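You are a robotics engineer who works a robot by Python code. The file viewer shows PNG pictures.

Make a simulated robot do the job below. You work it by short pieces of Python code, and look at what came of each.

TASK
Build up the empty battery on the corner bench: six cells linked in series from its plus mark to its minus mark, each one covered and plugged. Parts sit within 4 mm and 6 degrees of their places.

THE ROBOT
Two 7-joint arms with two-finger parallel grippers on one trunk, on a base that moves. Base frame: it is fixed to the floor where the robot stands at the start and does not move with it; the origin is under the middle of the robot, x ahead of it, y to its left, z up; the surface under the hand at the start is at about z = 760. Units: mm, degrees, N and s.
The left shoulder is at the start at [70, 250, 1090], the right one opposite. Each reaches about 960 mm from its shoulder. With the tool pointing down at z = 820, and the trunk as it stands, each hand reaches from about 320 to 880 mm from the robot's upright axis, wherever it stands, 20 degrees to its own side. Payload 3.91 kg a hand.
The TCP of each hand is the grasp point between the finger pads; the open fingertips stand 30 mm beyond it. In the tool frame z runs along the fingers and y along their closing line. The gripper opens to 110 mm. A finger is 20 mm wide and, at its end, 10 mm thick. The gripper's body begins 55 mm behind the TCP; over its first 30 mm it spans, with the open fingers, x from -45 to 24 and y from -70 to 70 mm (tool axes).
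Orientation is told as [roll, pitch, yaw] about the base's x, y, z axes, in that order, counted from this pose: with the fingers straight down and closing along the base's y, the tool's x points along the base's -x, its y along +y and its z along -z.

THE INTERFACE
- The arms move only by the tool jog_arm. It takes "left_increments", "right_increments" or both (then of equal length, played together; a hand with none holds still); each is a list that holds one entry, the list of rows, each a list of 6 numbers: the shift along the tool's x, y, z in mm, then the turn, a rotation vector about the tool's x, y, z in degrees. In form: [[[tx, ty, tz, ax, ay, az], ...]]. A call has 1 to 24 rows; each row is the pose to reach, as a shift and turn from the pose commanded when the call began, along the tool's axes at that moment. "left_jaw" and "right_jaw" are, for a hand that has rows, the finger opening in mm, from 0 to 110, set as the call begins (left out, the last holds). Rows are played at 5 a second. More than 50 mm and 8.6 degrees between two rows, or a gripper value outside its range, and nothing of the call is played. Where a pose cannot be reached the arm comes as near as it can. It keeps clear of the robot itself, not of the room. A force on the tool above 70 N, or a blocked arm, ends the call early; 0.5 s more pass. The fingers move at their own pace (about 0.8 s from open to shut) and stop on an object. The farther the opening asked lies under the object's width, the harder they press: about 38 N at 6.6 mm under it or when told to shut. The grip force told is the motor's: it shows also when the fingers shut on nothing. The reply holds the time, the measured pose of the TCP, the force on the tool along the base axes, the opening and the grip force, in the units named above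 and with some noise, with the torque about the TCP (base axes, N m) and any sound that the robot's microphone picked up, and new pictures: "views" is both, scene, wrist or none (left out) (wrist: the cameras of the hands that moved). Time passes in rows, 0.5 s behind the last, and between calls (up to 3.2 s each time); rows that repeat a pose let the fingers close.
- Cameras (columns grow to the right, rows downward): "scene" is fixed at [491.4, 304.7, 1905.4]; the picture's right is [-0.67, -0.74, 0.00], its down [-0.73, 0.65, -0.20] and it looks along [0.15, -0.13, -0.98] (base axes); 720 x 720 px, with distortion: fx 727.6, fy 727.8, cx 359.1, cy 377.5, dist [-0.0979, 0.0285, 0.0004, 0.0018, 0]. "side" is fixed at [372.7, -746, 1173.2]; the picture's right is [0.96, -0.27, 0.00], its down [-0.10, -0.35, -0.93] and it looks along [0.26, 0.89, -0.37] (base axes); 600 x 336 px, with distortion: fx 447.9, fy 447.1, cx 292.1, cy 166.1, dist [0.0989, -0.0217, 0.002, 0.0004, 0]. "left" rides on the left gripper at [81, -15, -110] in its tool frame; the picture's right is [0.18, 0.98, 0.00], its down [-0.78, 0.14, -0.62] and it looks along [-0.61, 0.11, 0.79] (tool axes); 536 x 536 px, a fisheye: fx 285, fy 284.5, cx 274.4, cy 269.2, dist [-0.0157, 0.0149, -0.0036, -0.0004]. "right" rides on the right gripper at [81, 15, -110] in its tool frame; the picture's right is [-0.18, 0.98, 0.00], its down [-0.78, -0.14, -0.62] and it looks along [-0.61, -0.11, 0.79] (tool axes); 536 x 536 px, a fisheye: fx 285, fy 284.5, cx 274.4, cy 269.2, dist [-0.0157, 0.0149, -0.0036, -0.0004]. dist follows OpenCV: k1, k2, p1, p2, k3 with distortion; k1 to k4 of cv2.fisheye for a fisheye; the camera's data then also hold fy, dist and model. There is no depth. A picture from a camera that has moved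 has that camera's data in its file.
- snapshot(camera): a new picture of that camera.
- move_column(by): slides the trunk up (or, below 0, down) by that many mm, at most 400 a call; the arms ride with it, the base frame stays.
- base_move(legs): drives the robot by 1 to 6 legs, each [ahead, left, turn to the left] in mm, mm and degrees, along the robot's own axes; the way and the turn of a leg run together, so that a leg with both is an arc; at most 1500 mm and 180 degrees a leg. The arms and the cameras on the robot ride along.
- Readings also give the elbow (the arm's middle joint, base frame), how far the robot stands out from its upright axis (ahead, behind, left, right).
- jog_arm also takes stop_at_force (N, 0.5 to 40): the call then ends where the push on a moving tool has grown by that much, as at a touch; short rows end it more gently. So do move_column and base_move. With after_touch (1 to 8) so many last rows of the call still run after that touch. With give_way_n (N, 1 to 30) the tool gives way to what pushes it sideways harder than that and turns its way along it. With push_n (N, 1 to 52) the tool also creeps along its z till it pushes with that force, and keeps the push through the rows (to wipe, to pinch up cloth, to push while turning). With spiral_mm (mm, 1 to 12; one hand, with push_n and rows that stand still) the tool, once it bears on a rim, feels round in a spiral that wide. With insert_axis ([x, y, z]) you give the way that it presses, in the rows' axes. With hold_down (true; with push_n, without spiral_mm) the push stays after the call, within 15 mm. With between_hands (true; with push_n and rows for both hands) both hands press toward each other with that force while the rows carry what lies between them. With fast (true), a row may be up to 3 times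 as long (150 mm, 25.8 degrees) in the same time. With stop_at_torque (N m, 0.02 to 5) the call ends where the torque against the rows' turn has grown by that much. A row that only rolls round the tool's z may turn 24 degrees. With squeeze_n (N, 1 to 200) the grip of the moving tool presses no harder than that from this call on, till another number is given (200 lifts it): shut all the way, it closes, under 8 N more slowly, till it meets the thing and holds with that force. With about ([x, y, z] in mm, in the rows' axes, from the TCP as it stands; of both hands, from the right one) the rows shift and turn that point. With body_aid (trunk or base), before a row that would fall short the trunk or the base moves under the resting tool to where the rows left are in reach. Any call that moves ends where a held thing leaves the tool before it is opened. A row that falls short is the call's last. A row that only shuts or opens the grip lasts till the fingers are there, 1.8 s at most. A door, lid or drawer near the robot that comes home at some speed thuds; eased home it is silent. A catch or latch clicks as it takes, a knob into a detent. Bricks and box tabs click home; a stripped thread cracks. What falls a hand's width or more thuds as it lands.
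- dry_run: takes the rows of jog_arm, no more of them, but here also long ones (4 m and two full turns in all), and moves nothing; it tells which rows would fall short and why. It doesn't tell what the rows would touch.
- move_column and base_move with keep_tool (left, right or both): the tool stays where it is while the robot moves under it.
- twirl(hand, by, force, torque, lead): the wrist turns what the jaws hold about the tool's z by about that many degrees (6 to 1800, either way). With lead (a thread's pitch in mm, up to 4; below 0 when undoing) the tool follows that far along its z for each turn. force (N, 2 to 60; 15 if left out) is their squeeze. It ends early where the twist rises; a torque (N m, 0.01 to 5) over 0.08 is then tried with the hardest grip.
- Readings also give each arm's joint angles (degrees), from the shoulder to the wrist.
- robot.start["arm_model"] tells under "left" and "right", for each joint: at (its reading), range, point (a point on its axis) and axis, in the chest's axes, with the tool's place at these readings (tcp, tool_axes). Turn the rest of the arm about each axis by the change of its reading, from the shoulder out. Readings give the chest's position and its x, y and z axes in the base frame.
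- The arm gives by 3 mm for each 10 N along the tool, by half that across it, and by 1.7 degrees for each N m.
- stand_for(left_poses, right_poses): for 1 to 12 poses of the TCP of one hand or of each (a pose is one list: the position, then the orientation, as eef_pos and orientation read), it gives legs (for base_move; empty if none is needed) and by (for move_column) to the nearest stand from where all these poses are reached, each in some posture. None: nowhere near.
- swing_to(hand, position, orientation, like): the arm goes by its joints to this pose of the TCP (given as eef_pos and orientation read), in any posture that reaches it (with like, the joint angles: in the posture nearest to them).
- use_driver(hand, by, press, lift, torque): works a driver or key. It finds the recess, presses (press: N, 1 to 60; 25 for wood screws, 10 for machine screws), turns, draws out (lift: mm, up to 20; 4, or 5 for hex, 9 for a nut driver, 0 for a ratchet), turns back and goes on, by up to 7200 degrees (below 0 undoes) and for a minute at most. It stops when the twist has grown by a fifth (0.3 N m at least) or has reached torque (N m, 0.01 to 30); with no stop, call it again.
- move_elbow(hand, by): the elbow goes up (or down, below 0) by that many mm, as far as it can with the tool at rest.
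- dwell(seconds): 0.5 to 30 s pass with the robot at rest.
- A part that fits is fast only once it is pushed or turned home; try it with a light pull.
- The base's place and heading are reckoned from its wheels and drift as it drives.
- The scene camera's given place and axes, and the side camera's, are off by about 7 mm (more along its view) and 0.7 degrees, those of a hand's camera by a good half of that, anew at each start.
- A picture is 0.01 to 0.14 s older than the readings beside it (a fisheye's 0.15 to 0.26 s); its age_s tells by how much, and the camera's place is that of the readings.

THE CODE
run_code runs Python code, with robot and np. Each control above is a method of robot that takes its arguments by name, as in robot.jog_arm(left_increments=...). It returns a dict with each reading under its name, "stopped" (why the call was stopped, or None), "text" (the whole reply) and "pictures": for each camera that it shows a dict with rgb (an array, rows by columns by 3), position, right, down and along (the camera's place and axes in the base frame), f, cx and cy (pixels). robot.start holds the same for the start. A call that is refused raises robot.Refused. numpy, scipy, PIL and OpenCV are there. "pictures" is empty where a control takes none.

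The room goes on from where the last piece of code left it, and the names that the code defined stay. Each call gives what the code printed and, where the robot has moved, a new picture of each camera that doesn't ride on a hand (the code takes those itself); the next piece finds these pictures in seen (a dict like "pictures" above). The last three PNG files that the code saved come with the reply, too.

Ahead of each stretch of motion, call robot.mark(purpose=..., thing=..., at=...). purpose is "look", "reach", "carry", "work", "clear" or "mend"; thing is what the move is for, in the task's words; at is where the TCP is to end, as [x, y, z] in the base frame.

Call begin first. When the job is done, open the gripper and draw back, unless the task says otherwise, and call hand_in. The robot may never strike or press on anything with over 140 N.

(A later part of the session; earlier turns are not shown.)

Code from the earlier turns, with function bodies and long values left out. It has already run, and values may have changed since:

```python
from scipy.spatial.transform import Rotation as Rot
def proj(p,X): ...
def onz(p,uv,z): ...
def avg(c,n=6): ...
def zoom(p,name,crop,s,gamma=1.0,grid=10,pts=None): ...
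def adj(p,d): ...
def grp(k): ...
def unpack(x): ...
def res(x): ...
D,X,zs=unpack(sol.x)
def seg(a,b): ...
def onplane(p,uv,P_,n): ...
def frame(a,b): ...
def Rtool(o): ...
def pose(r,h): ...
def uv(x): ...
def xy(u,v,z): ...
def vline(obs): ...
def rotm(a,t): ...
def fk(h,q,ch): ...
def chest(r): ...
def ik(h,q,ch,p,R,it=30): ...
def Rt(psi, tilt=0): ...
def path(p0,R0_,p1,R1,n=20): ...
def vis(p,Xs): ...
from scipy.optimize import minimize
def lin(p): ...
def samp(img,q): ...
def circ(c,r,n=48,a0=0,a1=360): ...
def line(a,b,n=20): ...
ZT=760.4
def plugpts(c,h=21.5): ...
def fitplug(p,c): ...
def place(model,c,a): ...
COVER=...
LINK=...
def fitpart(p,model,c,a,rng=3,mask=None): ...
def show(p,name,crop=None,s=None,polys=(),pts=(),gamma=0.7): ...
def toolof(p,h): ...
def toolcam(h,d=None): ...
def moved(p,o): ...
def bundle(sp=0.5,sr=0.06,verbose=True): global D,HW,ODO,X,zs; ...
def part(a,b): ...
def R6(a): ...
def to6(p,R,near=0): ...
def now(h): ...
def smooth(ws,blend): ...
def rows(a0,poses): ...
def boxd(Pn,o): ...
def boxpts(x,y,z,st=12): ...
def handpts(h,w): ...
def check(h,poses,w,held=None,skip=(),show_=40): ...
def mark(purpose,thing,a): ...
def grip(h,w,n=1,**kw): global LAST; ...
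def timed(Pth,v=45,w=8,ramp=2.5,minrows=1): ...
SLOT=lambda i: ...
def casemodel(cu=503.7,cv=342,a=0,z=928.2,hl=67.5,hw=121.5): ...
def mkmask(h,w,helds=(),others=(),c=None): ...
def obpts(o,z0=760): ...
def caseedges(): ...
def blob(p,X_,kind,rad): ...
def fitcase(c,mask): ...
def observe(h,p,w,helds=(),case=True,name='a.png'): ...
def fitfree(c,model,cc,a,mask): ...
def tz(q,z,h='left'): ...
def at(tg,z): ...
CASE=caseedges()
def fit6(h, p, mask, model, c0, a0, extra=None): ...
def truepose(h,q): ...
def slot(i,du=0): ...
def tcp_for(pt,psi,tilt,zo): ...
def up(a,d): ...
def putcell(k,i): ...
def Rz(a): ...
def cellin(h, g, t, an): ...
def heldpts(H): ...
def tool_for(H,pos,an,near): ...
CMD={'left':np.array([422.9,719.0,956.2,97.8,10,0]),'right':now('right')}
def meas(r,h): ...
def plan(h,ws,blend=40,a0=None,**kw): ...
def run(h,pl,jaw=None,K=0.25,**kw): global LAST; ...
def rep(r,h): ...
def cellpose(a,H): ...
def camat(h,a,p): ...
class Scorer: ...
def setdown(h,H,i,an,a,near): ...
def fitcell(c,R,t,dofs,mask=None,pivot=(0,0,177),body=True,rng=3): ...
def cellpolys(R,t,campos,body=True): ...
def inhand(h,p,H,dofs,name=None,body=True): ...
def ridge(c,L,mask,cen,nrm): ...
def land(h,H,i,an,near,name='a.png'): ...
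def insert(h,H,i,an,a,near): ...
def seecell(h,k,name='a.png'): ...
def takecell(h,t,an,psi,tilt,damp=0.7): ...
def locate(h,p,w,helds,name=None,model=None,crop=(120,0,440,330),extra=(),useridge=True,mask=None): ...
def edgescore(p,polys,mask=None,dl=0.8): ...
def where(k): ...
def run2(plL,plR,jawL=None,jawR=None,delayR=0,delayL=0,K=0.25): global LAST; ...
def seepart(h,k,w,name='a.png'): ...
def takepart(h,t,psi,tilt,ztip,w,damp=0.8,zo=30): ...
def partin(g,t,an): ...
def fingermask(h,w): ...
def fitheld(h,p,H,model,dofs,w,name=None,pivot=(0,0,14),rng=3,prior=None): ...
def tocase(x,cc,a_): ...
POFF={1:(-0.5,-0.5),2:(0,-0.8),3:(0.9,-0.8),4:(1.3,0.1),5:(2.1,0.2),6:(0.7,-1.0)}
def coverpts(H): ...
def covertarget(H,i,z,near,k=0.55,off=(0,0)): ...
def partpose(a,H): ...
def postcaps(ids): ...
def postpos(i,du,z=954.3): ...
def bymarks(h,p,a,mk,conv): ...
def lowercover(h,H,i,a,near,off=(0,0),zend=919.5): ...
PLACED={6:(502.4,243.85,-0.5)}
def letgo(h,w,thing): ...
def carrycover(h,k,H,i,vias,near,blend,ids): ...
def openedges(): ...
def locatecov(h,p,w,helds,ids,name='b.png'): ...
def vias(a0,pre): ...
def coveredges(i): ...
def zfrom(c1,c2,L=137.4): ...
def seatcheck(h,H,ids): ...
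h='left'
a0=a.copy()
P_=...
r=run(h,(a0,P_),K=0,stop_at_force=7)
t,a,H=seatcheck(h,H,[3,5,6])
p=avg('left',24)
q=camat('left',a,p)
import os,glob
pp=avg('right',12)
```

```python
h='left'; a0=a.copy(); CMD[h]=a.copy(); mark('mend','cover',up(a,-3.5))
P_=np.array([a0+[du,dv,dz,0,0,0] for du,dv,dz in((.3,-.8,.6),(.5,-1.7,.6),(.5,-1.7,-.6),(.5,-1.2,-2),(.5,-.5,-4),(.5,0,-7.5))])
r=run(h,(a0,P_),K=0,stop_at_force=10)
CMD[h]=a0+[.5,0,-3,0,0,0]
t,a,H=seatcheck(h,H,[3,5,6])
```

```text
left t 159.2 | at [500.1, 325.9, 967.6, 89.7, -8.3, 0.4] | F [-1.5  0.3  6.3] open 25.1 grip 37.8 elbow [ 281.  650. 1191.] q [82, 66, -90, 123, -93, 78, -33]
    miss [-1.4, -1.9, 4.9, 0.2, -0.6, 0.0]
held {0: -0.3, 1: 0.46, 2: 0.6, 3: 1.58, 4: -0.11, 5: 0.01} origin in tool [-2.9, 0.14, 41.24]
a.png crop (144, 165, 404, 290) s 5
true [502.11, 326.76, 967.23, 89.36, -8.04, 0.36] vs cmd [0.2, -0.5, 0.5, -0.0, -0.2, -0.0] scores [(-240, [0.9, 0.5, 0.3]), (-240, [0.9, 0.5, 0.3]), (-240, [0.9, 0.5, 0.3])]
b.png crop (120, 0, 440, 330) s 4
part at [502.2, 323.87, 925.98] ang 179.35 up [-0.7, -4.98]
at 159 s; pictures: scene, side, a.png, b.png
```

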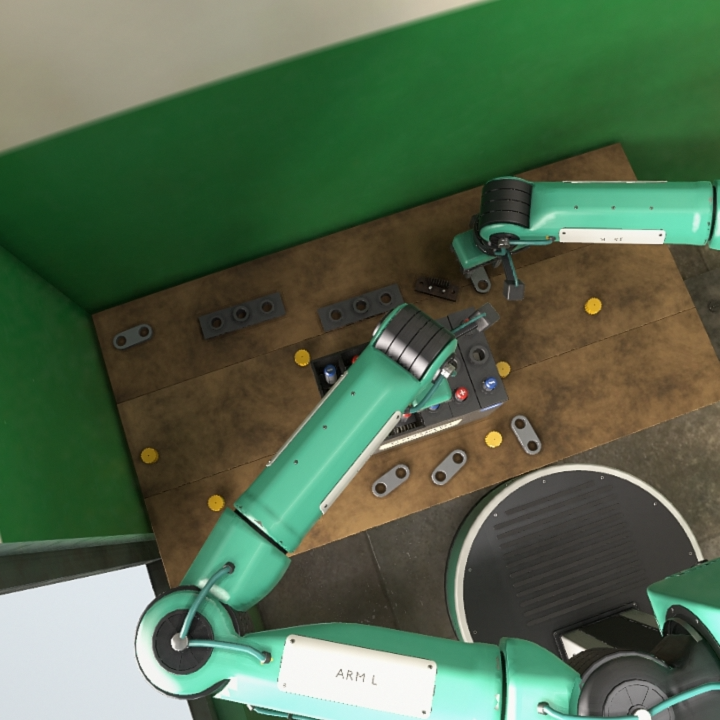

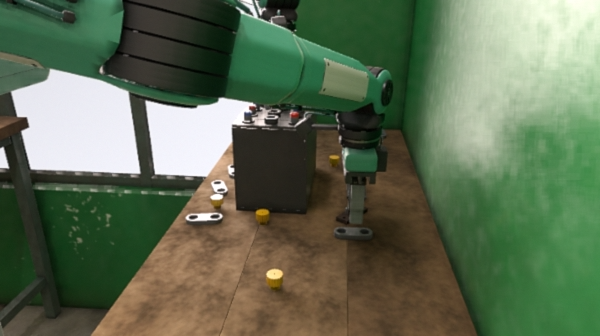

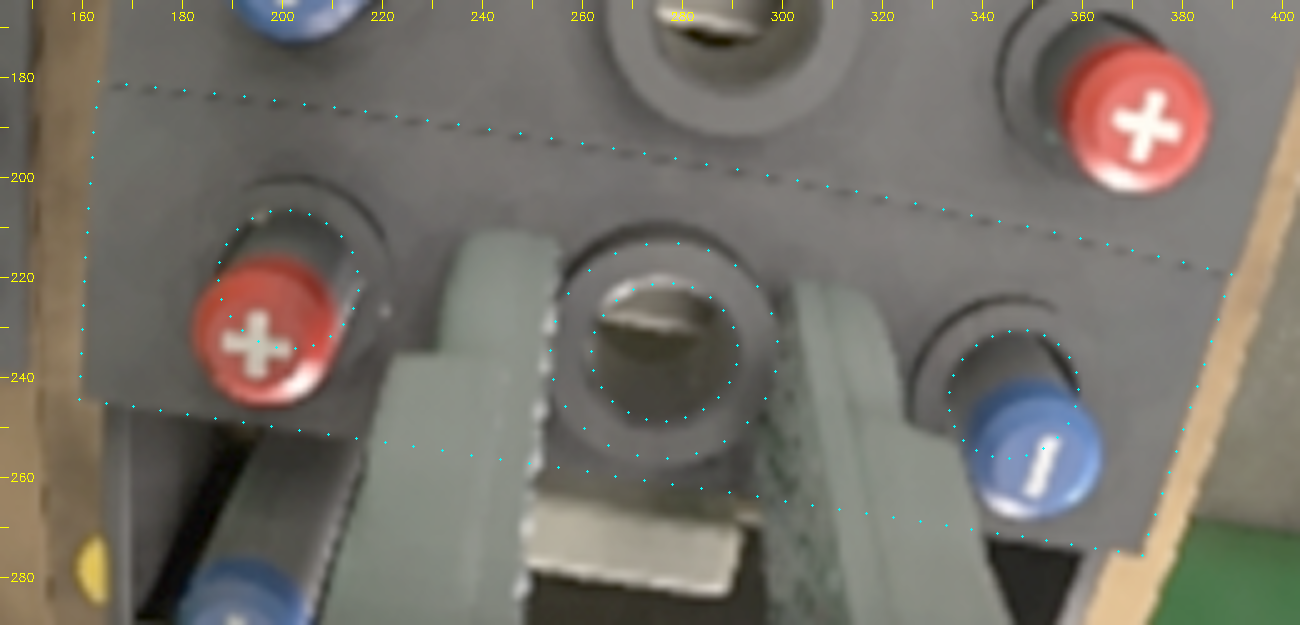

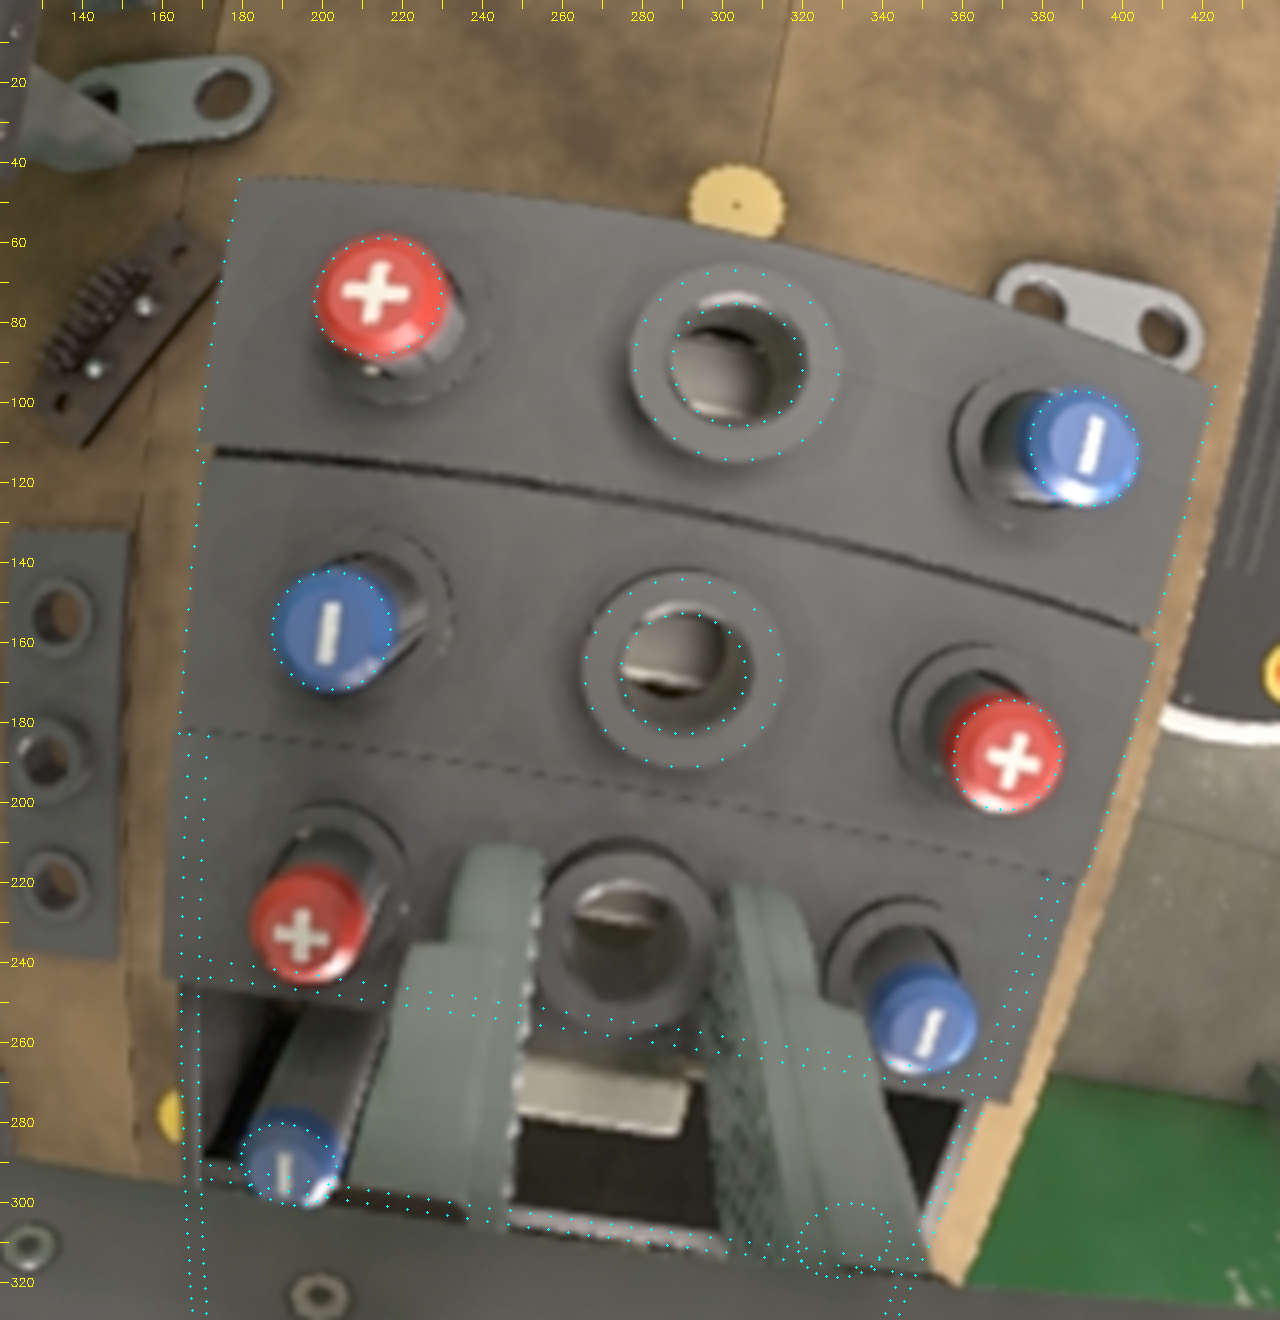

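```python
h='left'; a0=a.copy(); CMD[h]=a.copy()
P_=np.array([a0+[0,dv,dz,0,dt,0] for dv,dz,dt in((1.0,-1.2,-1.2),(2.0,-2.4,-2.4),(2.4,-3.4,-2.8))])
r=run(h,(a0,P_),K=0,stop_at_force=10)
CMD[h]=a0+[0,2.2,-1.5,0,-2.6,0]
t,a,H=seatcheck(h,H,[3,5,6])
```

```text
left t 160.2 | at [500.7, 327.9, 967.4, 89.4, -10.8, 0.4] | F [ 2.4 -1.7 13.2] open 25.1 grip 38.0 elbow [ 277.  657. 1190.] q [81, 67, -90, 122, -92, 76, -36]
    miss [-1.0, -1.4, 3.3, 0.2, -0.1, 0.0]
held {0: 0.1, 1: 0.0, 2: 0.22, 3: 2.15, 4: 0.1, 5: -0.09} origin in tool [-2.33, 0.22, 41.14]
a.png crop (144, 165, 405, 289) s 4
true [502.0, 328.44, 964.8, 89.51, -10.65, 0.31] vs cmd [-0.1, -0.5, -0.9, 0.2, -0.0, -0.1] scores [(-238, [0.4, 0.1, -1.6]), (-238, [0.4, 0.1, -1.6]), (-238, [0.4, 0.1, -1.6])]
b.png crop (120, 0, 440, 330) s 4
part at [501.96, 323.13, 923.94] ang 179.44 up [-0.7, -0.22]
at 160 s; pictures: scene, side, a.png, b.png
```

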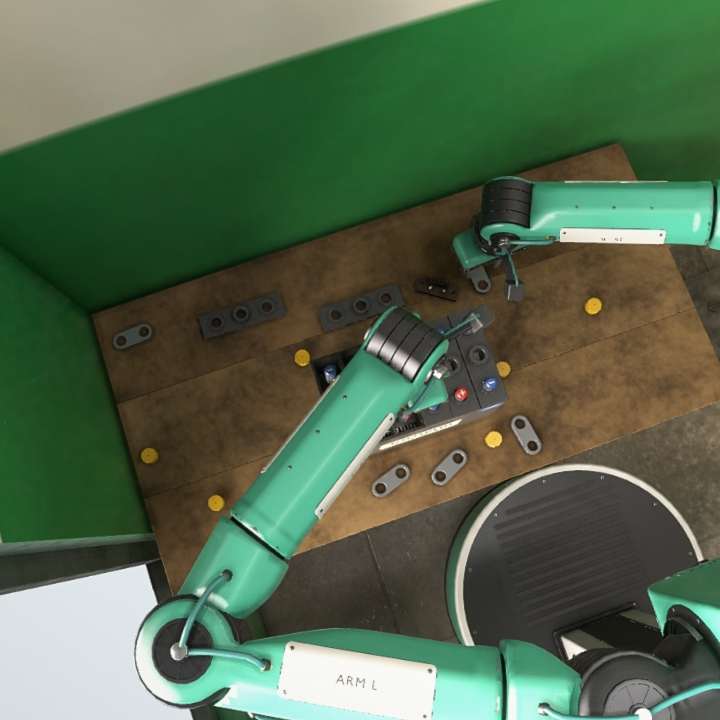

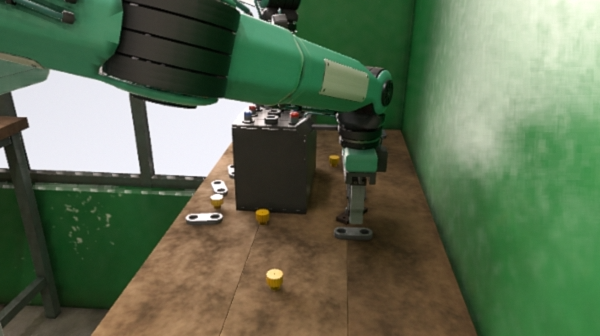

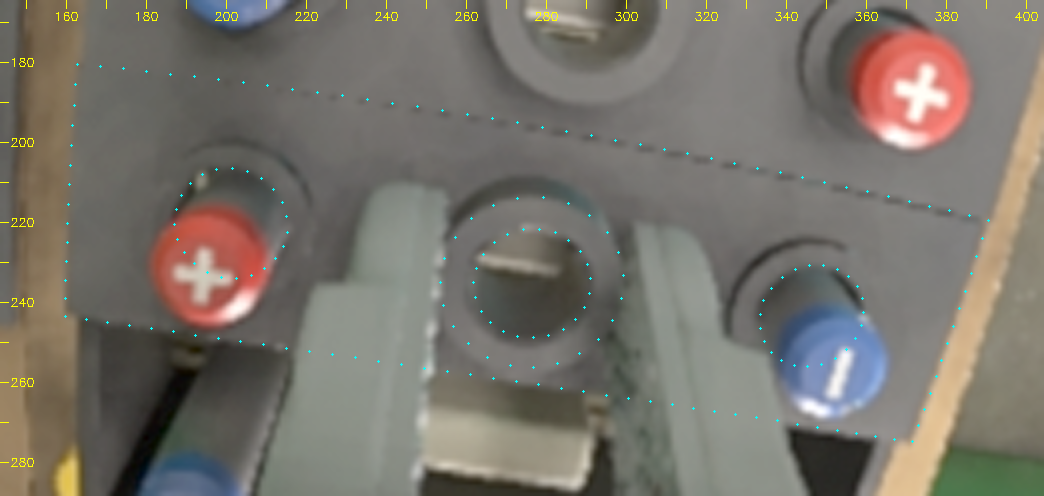

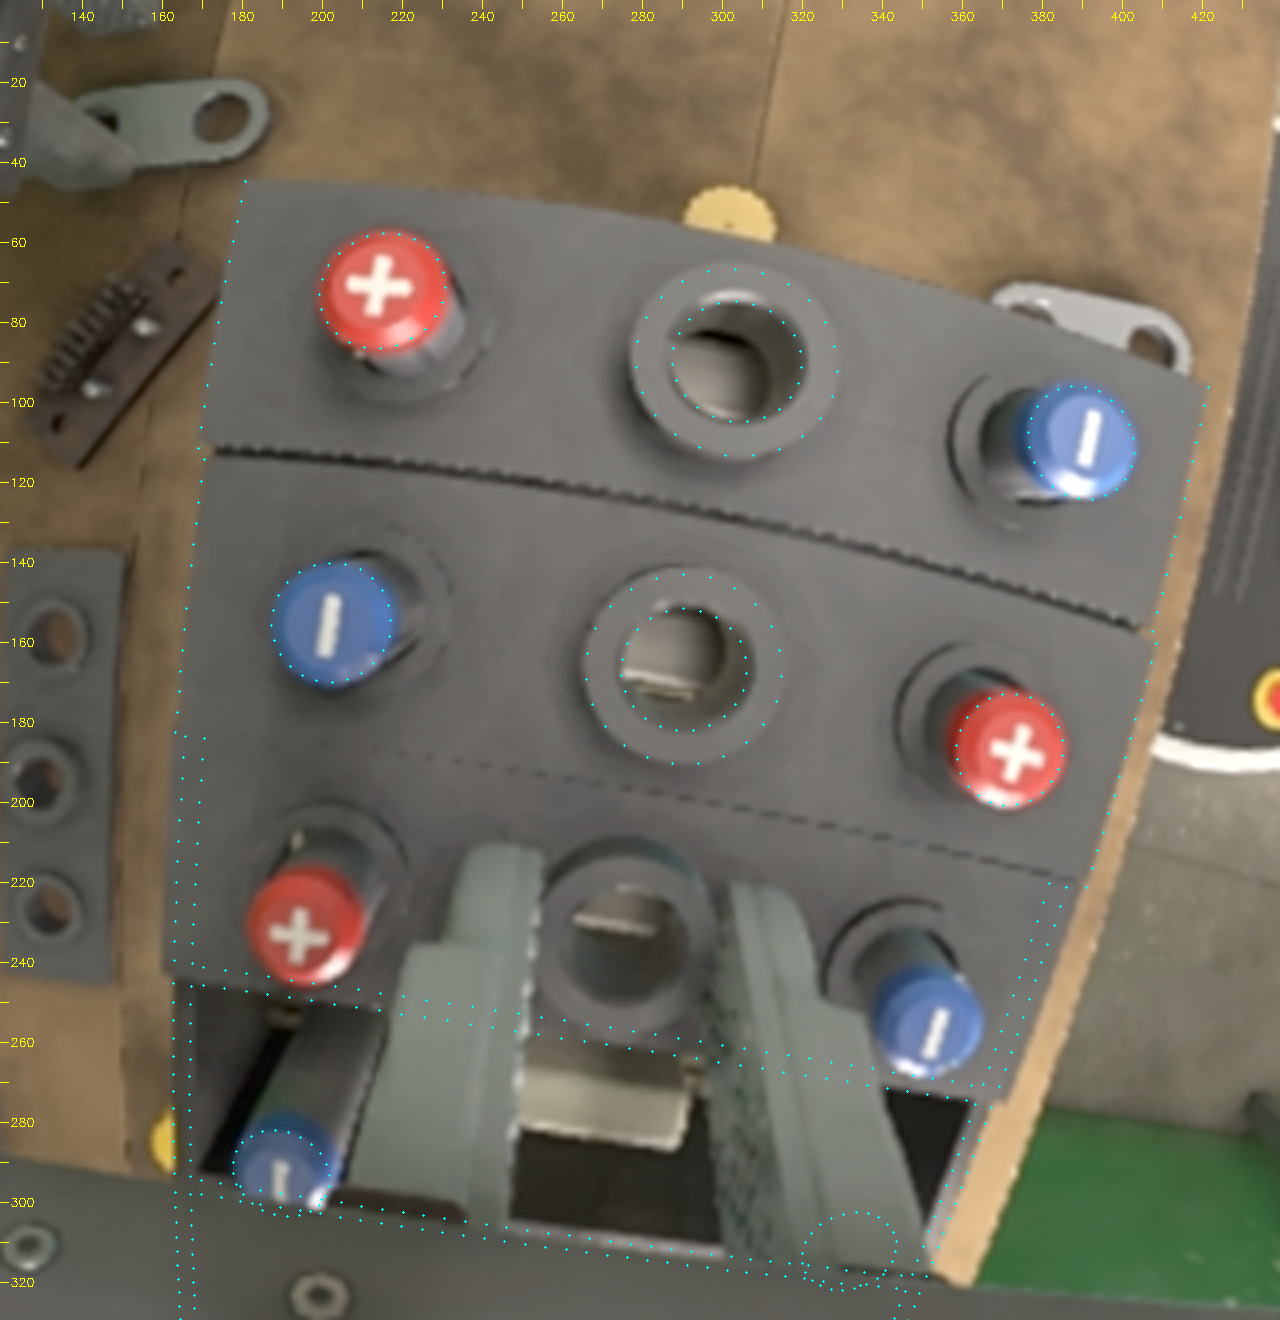

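```python
h='left'; PLACED[4]=(501.9,323.8,-0.5); PLACED[5]=(501.2,284.4,-0.5); PLACED[6]=(501.9,243.5,-0.3); POFF[4]=(0.3,0.2)
a_cmd=a+[0,0,-3.5,0,0,0]
m,an=where('K3'); gK=tcp_for([m[0],m[1],ZT+12],180,0,30); print(m,an,gK)
pl=plan(h,[a+[0,2,45,0,2,0],np.r_[590,345,1015,135,0,0],np.r_[655,356,960,178,0,0],up(gK,100),up(gK,35)],30,a0=a)
b=check(h,pl[1],37,skip=('Bp',)); print(pl[1].round(0))
```

```text
[666.1 356.1] -89.95406614836973 [666.1 356.1 802.4 180.    0.    0. ]
left 18 rows; ik err 0.0 q end [  74.   46.  -94.   83. -100.   74.   40.] j6 max 88 j7 -36..41 elbow [ 382.  568. 1135.]
  near: {'fing/case': 14, 'fing/Ep': 20, 'fing/Cp': 22, 'cam/back': 31}
[[ 502.  329.  974.   90.  -10.    0.]
 [ 506.  331.  998.   92.   -9.    0.]
 [ 520.  333. 1009.   99.   -7.    0.]
 [ 534.  336. 1012.  106.   -5.    0.]
 [ 549.  338. 1013.  114.   -4.    0.]
 [ 564.  341. 1013.  121.   -3.    0.]
 [ 578.  343. 1012.  129.   -1.    0.]
 [ 592.  345. 1009.  137.   -1.    0.]
 [ 604.  347. 1002.  145.   -0.    0.]
 [ 616.  349.  993.  152.    0.    0.]
 [ 628.  351.  983.  160.    0.    0.]
 [ 640.  353.  972.  168.    0.    0.]
 [ 653.  355.  954.  176.    0.    0.]
 [ 663.  356.  914.  180.    0.    0.]
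 [ 666.  356.  872.  180.    0.    0.]
 [ 666.  356.  846.  180.    0.    0.]
 [ 666.  356.  838.  180.    0.    0.]
 [ 666.  356.  837.  180.    0.    0.]]
at 160 s; pictures: none, as the robot has not moved
```

```python
tL4,anL4=seepart('right','L4',37,'c.png')
def approach(h,t,psi,tilt,ztip,damp=0.8,zo=30):
    a0=np.mean([now(h) for i in range(4)],0); g=tcp_for([t[0],t[1],ZT+ztip],psi,tilt,zo)
    d=g-a0; d[[0,1,3]]*=damp; d[2]=g[2]-(CMD[h][2]+a0[2])/2; d[4:]=g[4:]-CMD[h][4:]
    return g,plan(h,[CMD[h]+d],ramp=3,v=20)
gL4,plR=approach('right',tL4,anL4-180,0,4.2); print(gL4,plR[1][-1])
check('right',plR[1],37)
CMD['left']=a_cmd.copy(); plL=(a_cmd.copy(),np.r_[np.tile(up(a,0.3),(2,1)),pl[1]])
mark('reach','cover',gK)
r=run2(plL,plR,37,37,delayR=12)
tK,anK=seepart('left','K3',37)
zoom(avg('right',6),'b.png',(200,130,380,300),6,0.7)
```

```text
L4 at [659.78, 152.92, 760.4] ang 183.81 free [660.06, 152.88, 759.8] map [659.4 154. ] now-cmd [0.3, -0.5, 1.4, 0.4, -0.1, 0.1]
c.png crop (225, 149, 307, 268) s 10
[659.8 152.9 794.6   3.8   0.    0. ] [659.5 153.5 793.9   3.3   0.    0. ]
right 6 rows; ik err 0.0 q end [  74.   -6. -104.   53.  -96.   71. -122.] j6 max 73 j7 -122..-120 elbow [ 474. -143. 1105.]
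  near: {'fing/table': 4, 'fing/stray': 6, 'cam/case': 34}
left t 164.3 | at [663.7, 356.9, 836.2, 180.0, 0.3, 0.0] | F [ 0.8 -0.5  0. ] open 36.7 grip 0.1 elbow [ 382.  571. 1131.] q [75, 46, -94, 85, -99, 74, 41]
    miss [-1.7, -0.3, -1.3, 0.1, 0.3, 0.0]
right t 164.3 | at [661.3, 152.6, 794.9, 3.5, -0.1, 0.1] | F [0.4 0.2 0.3] open 36.9 grip 0.1 elbow [ 477. -150. 1104.] q [75, -5, -104, 55, -96, 72, -121]
    miss [1.5, -0.3, 0.9, 0.1, -0.1, 0.1]
K3 at [664.53, 357.33, 760.4] ang -89.76 free [664.19, 357.19, 759.48] map [666.1 356.1] now-cmd [-1.9, 0.9, -0.9, 0.0, 0.3, 0.0]
a.png crop (161, 146, 391, 256) s 5
at 164 s; pictures: scene, side, c.png, a.png, b.png
```

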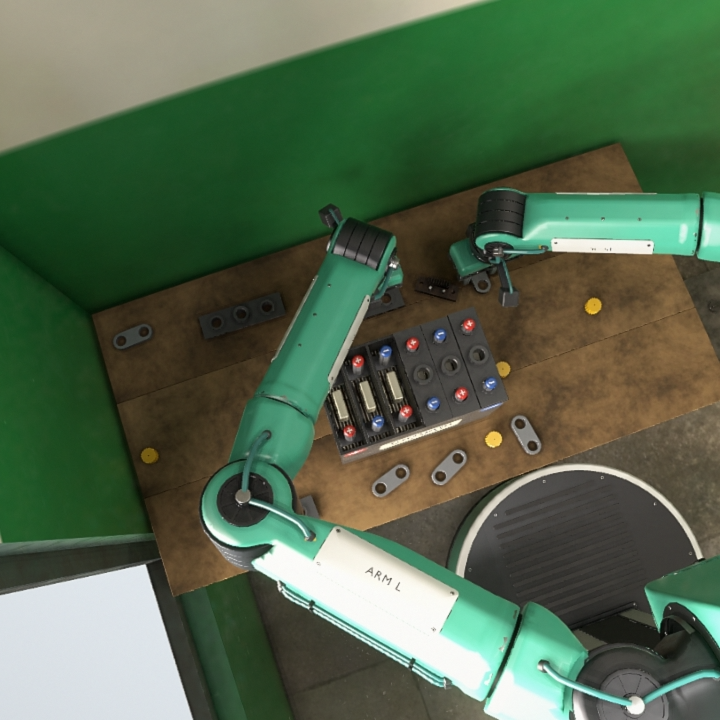

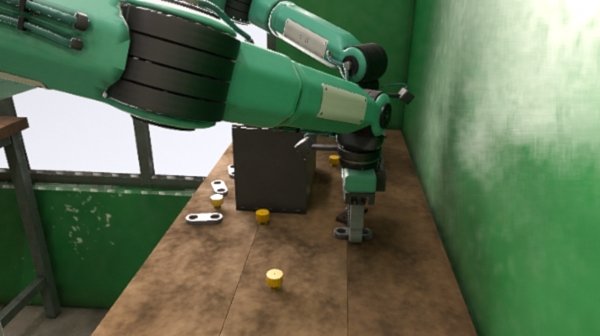

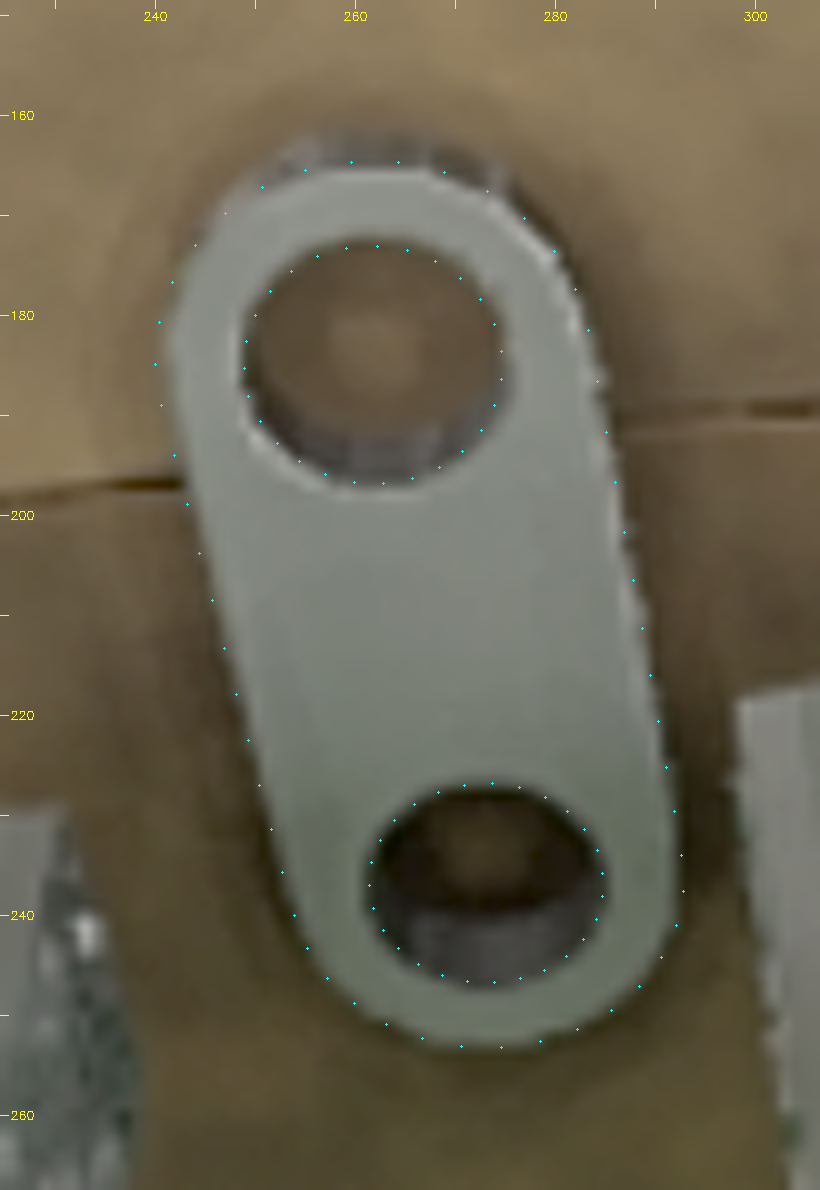

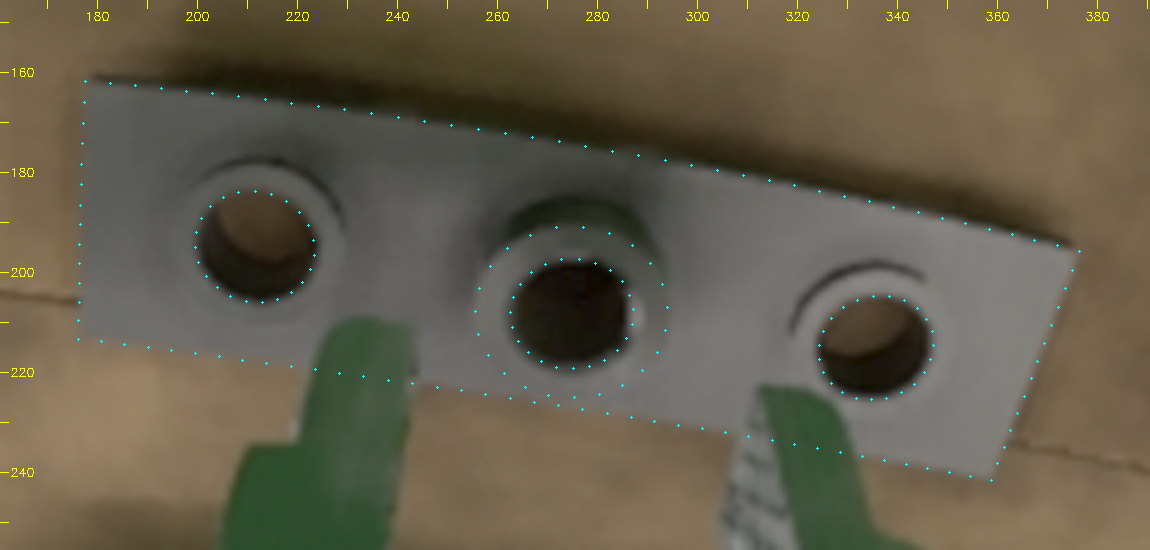

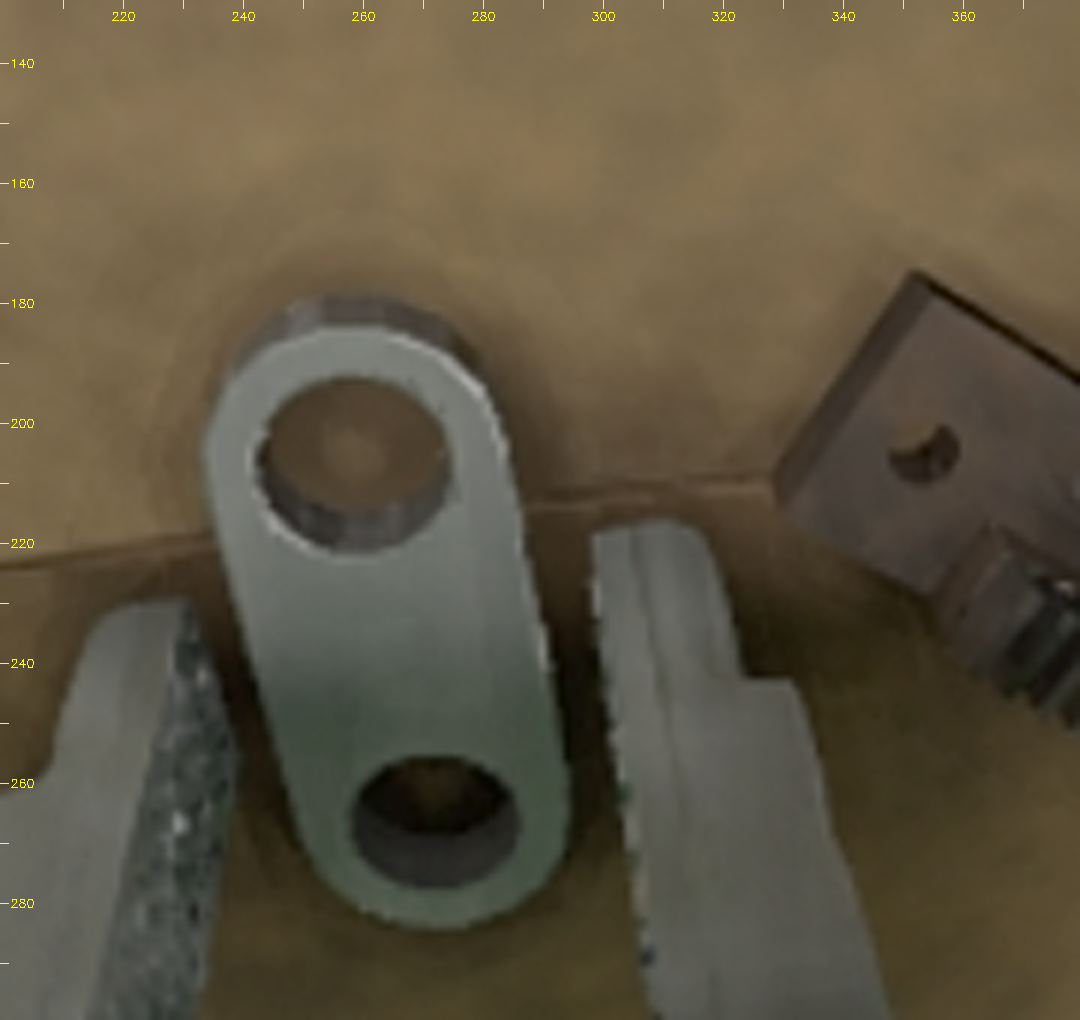

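```python
gK,plL=approach('left',tK,anK+270,0,12.0); print(gK,plL[1][-1])
r=run2(plL,(CMD['right'].copy(),CMD['right'][None].copy()),37,0)
r=grip('left',0)
H=partin(gK,tK,anK); p=avg('left',8); H=fitheld('left',p,H,COVER,[0,1,2,3,4,5],25,'a.png',rng=1.5)
gR=meas(r,'right'); HR=partin(gR,tL4,anL4); p=avg('right',8); HR=fitheld('right',p,HR,LINK,[0,1,2,5],28,'b.png',pivot=(0,0,3))
```

```text
[664.5 357.3 802.4 180.2   0.    0. ] [666.3 356.4 802.9 180.2   0.    0. ]
left t 166.0 | at [664.7, 355.0, 801.0, 180.1, 0.3, 0.1] | F [-0.4 -0.2 -0.6] open 36.7 grip 0.0 elbow [ 381.  564. 1121.] q [72, 45, -95, 82, -101, 71, 40]
    miss [-1.2, -1.0, -1.6, -0.2, 0.3, 0.0]
right t 166.0 | at [660.9, 152.1, 794.9, 3.5, -0.2, 0.2] | F [ 0.2 -0.4  0.9] open 26.4 grip 38.1 elbow [ 477. -150. 1104.] q [75, -5, -104, 55, -96, 72, -121]
    miss [0.5, -1.1, 0.1, 0.1, -0.1, 0.1]
left t 166.5 | at [664.3, 355.3, 800.8, 180.1, 0.3, 0.0] | F [-0.2 -0.7  0.9] open 25.0 grip 37.6 elbow [ 381.  564. 1122.] q [72, 45, -95, 82, -101, 71, 40]
    ['left_mean force: [0.37, -0.22, 0.11]']
held {0: -0.12, 1: 0.21, 2: 1.91, 3: 0.14, 4: -0.08, 5: 0.35} origin in tool [0.25, -0.1, 40.09]
a.png crop (144, 167, 409, 286) s 4
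held {0: -0.64, 1: 0.26, 2: -0.97, 5: -0.3} origin in tool [0.02, -0.39, 34.6]
b.png crop (218, 168, 311, 299) s 9
at 167 s; pictures: scene, side, a.png, b.png
```

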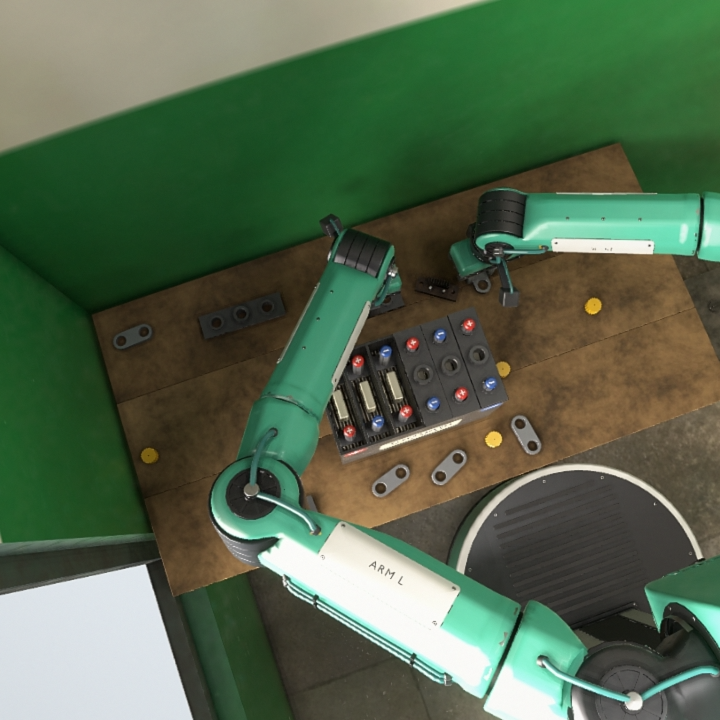

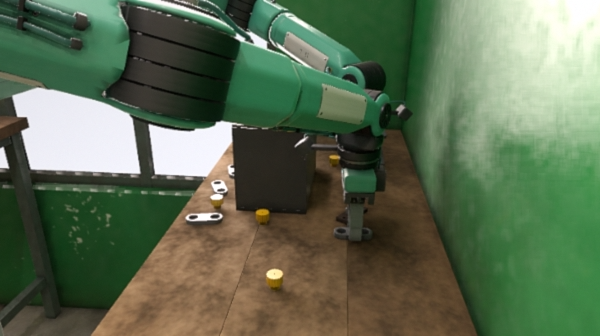

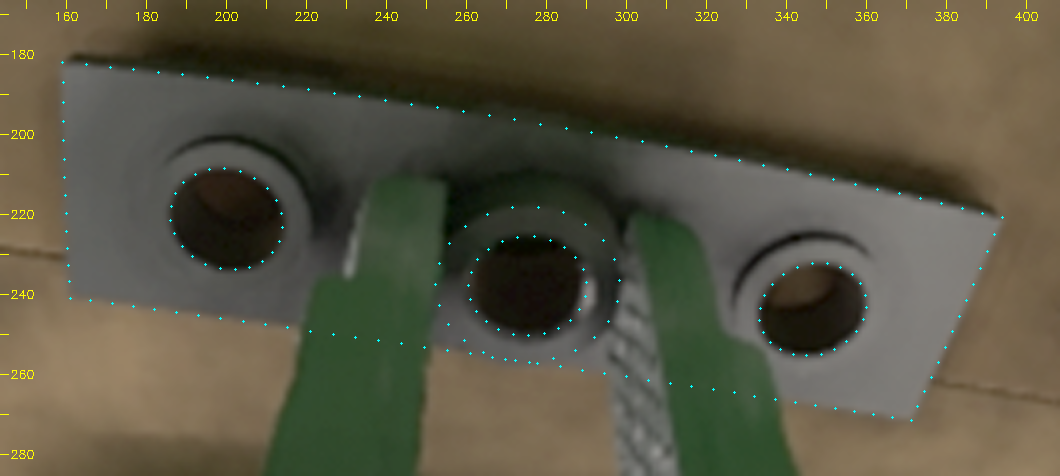

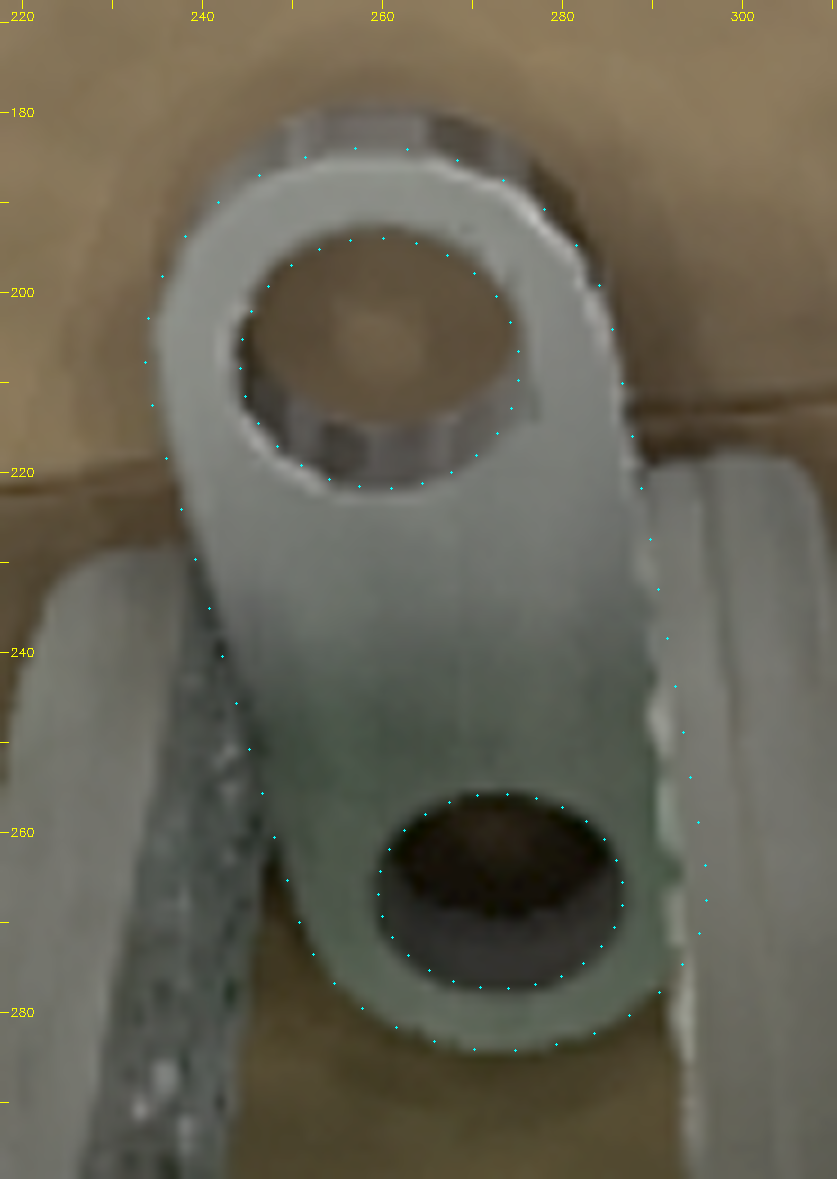

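```python
p=avg('left',12); c=adj(p,D['left']); pt=proj(c,xy(660,153,765))[0]; print(pt)
x0,y0=int(pt[0])-35,int(pt[1])-35; zoom(p,'a.png',(max(x0,0),y0,x0+70,y0+70),14,0.6,5)
ps_=avg('side',16); zoom(ps_,'b.png',(325,205,385,250),20,0.6,5)
print([(np.round(m.min(0),1).tolist(),np.round(m.max(0),1).tolist()) for m in LINK])
```

```text
[501.7 276.9]
[([-20.0, 14.0, 6.6], [20.0, 14.0, 6.6]), ([-20.0, -14.0, 6.6], [20.0, -14.0, 6.6]), ([20.0, -14.0, 6.6], [33.9, 14.0, 6.6]), ([-33.9, -14.0, 6.6], [-20.0, 14.0, 6.6]), ([11.8, -8.3, 6.6], [28.3, 8.3, 6.6]), ([-28.2, -8.3, 6.6], [-11.7, 8.3, 6.6])]
at 167 s; pictures: a.png, b.png
```

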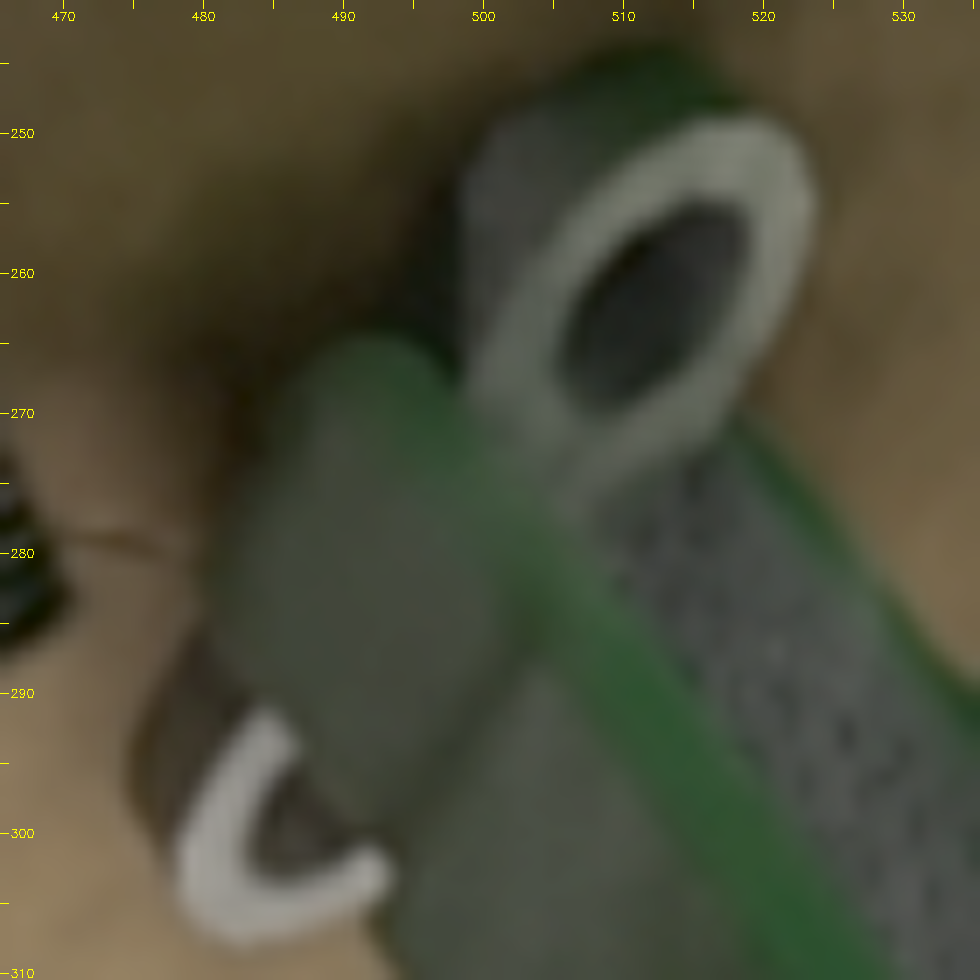

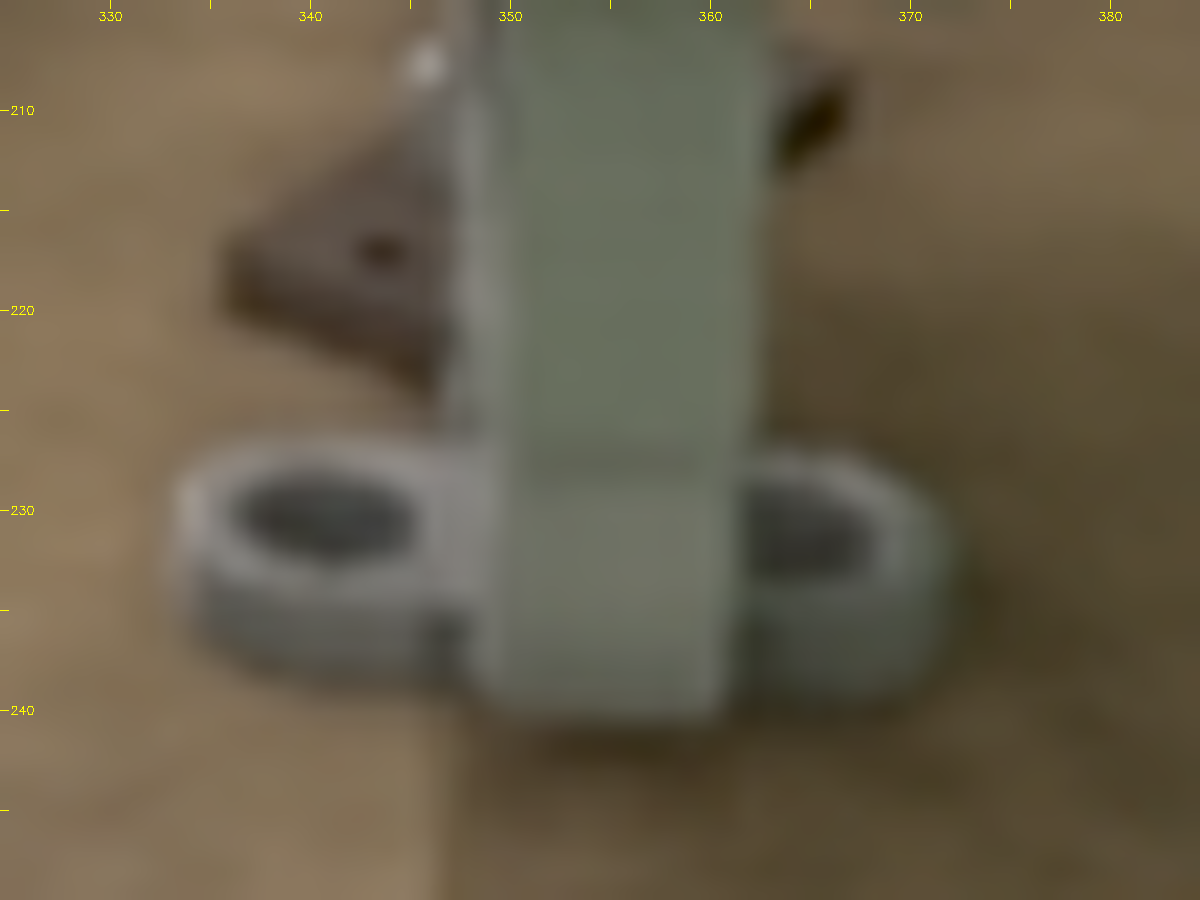

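```python
def linkmodel(Ro=13.25,rh=8.25,zt=9.5,pitch=20):
    th=np.linspace(-np.pi/2,np.pi/2,16)
    L=[line([-pitch,Ro,zt],[pitch,Ro,zt],14),line([-pitch,-Ro,zt],[pitch,-Ro,zt],14)]
    L+=[np.c_[s*(pitch+Ro*np.cos(th)),Ro*np.sin(th),np.full(16,zt)] for s in(1,-1)]
    L+=[circ(np.array([s*pitch,0,zt]),rh,25)[:-1] for s in(1,-1)]
    return L
p=avg('right',24); tc=dict(toolcam('right')); tc['rgb']=p['rgb']; mask=mkmask('right',26.4)
def lp(x,zt=9.5):
    R=HR[0]@Rot.from_euler('z',x[3],degrees=True).as_matrix(); return [HR[1]+np.array(x[:3])+m@R.T for m in linkmodel(x[4],x[5],zt)]
for z0 in(-2,0,2):
    x=np.array([0,0,z0,0,13.3,8.3])
    for it in range(3): x=minimize(lambda x:-edgescore(tc,lp(x),mask),x,method='Nelder-Mead',options=dict(initial_simplex=x+np.r_[np.zeros((1,6)),np.eye(6)*.5],xatol=.02,fatol=.005)).x
    print(x.round(2),edgescore(tc,lp(x),mask), (HR[1]+x[:3]).round(2))
show(tc,'a.png',polys=lp(x)+[m+[0,0,9.5] for m in lp(x)[2:]],gamma=0.6)
```

```text
[ 1.2  0.3  0.9 -0.6 13.3  8.6] 63.945545 [ 1.2 -0.1 35.5]
[ 1.2  0.3  0.9 -0.5 13.3  8.6] 63.945595 [ 1.2 -0.1 35.5]
[ 1.2  0.3  0.9 -0.6 13.3  8.6] 63.945637 [ 1.2 -0.1 35.5]
a.png crop (219, 163, 310, 299) s 9
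at 167 s; pictures: a.png
```

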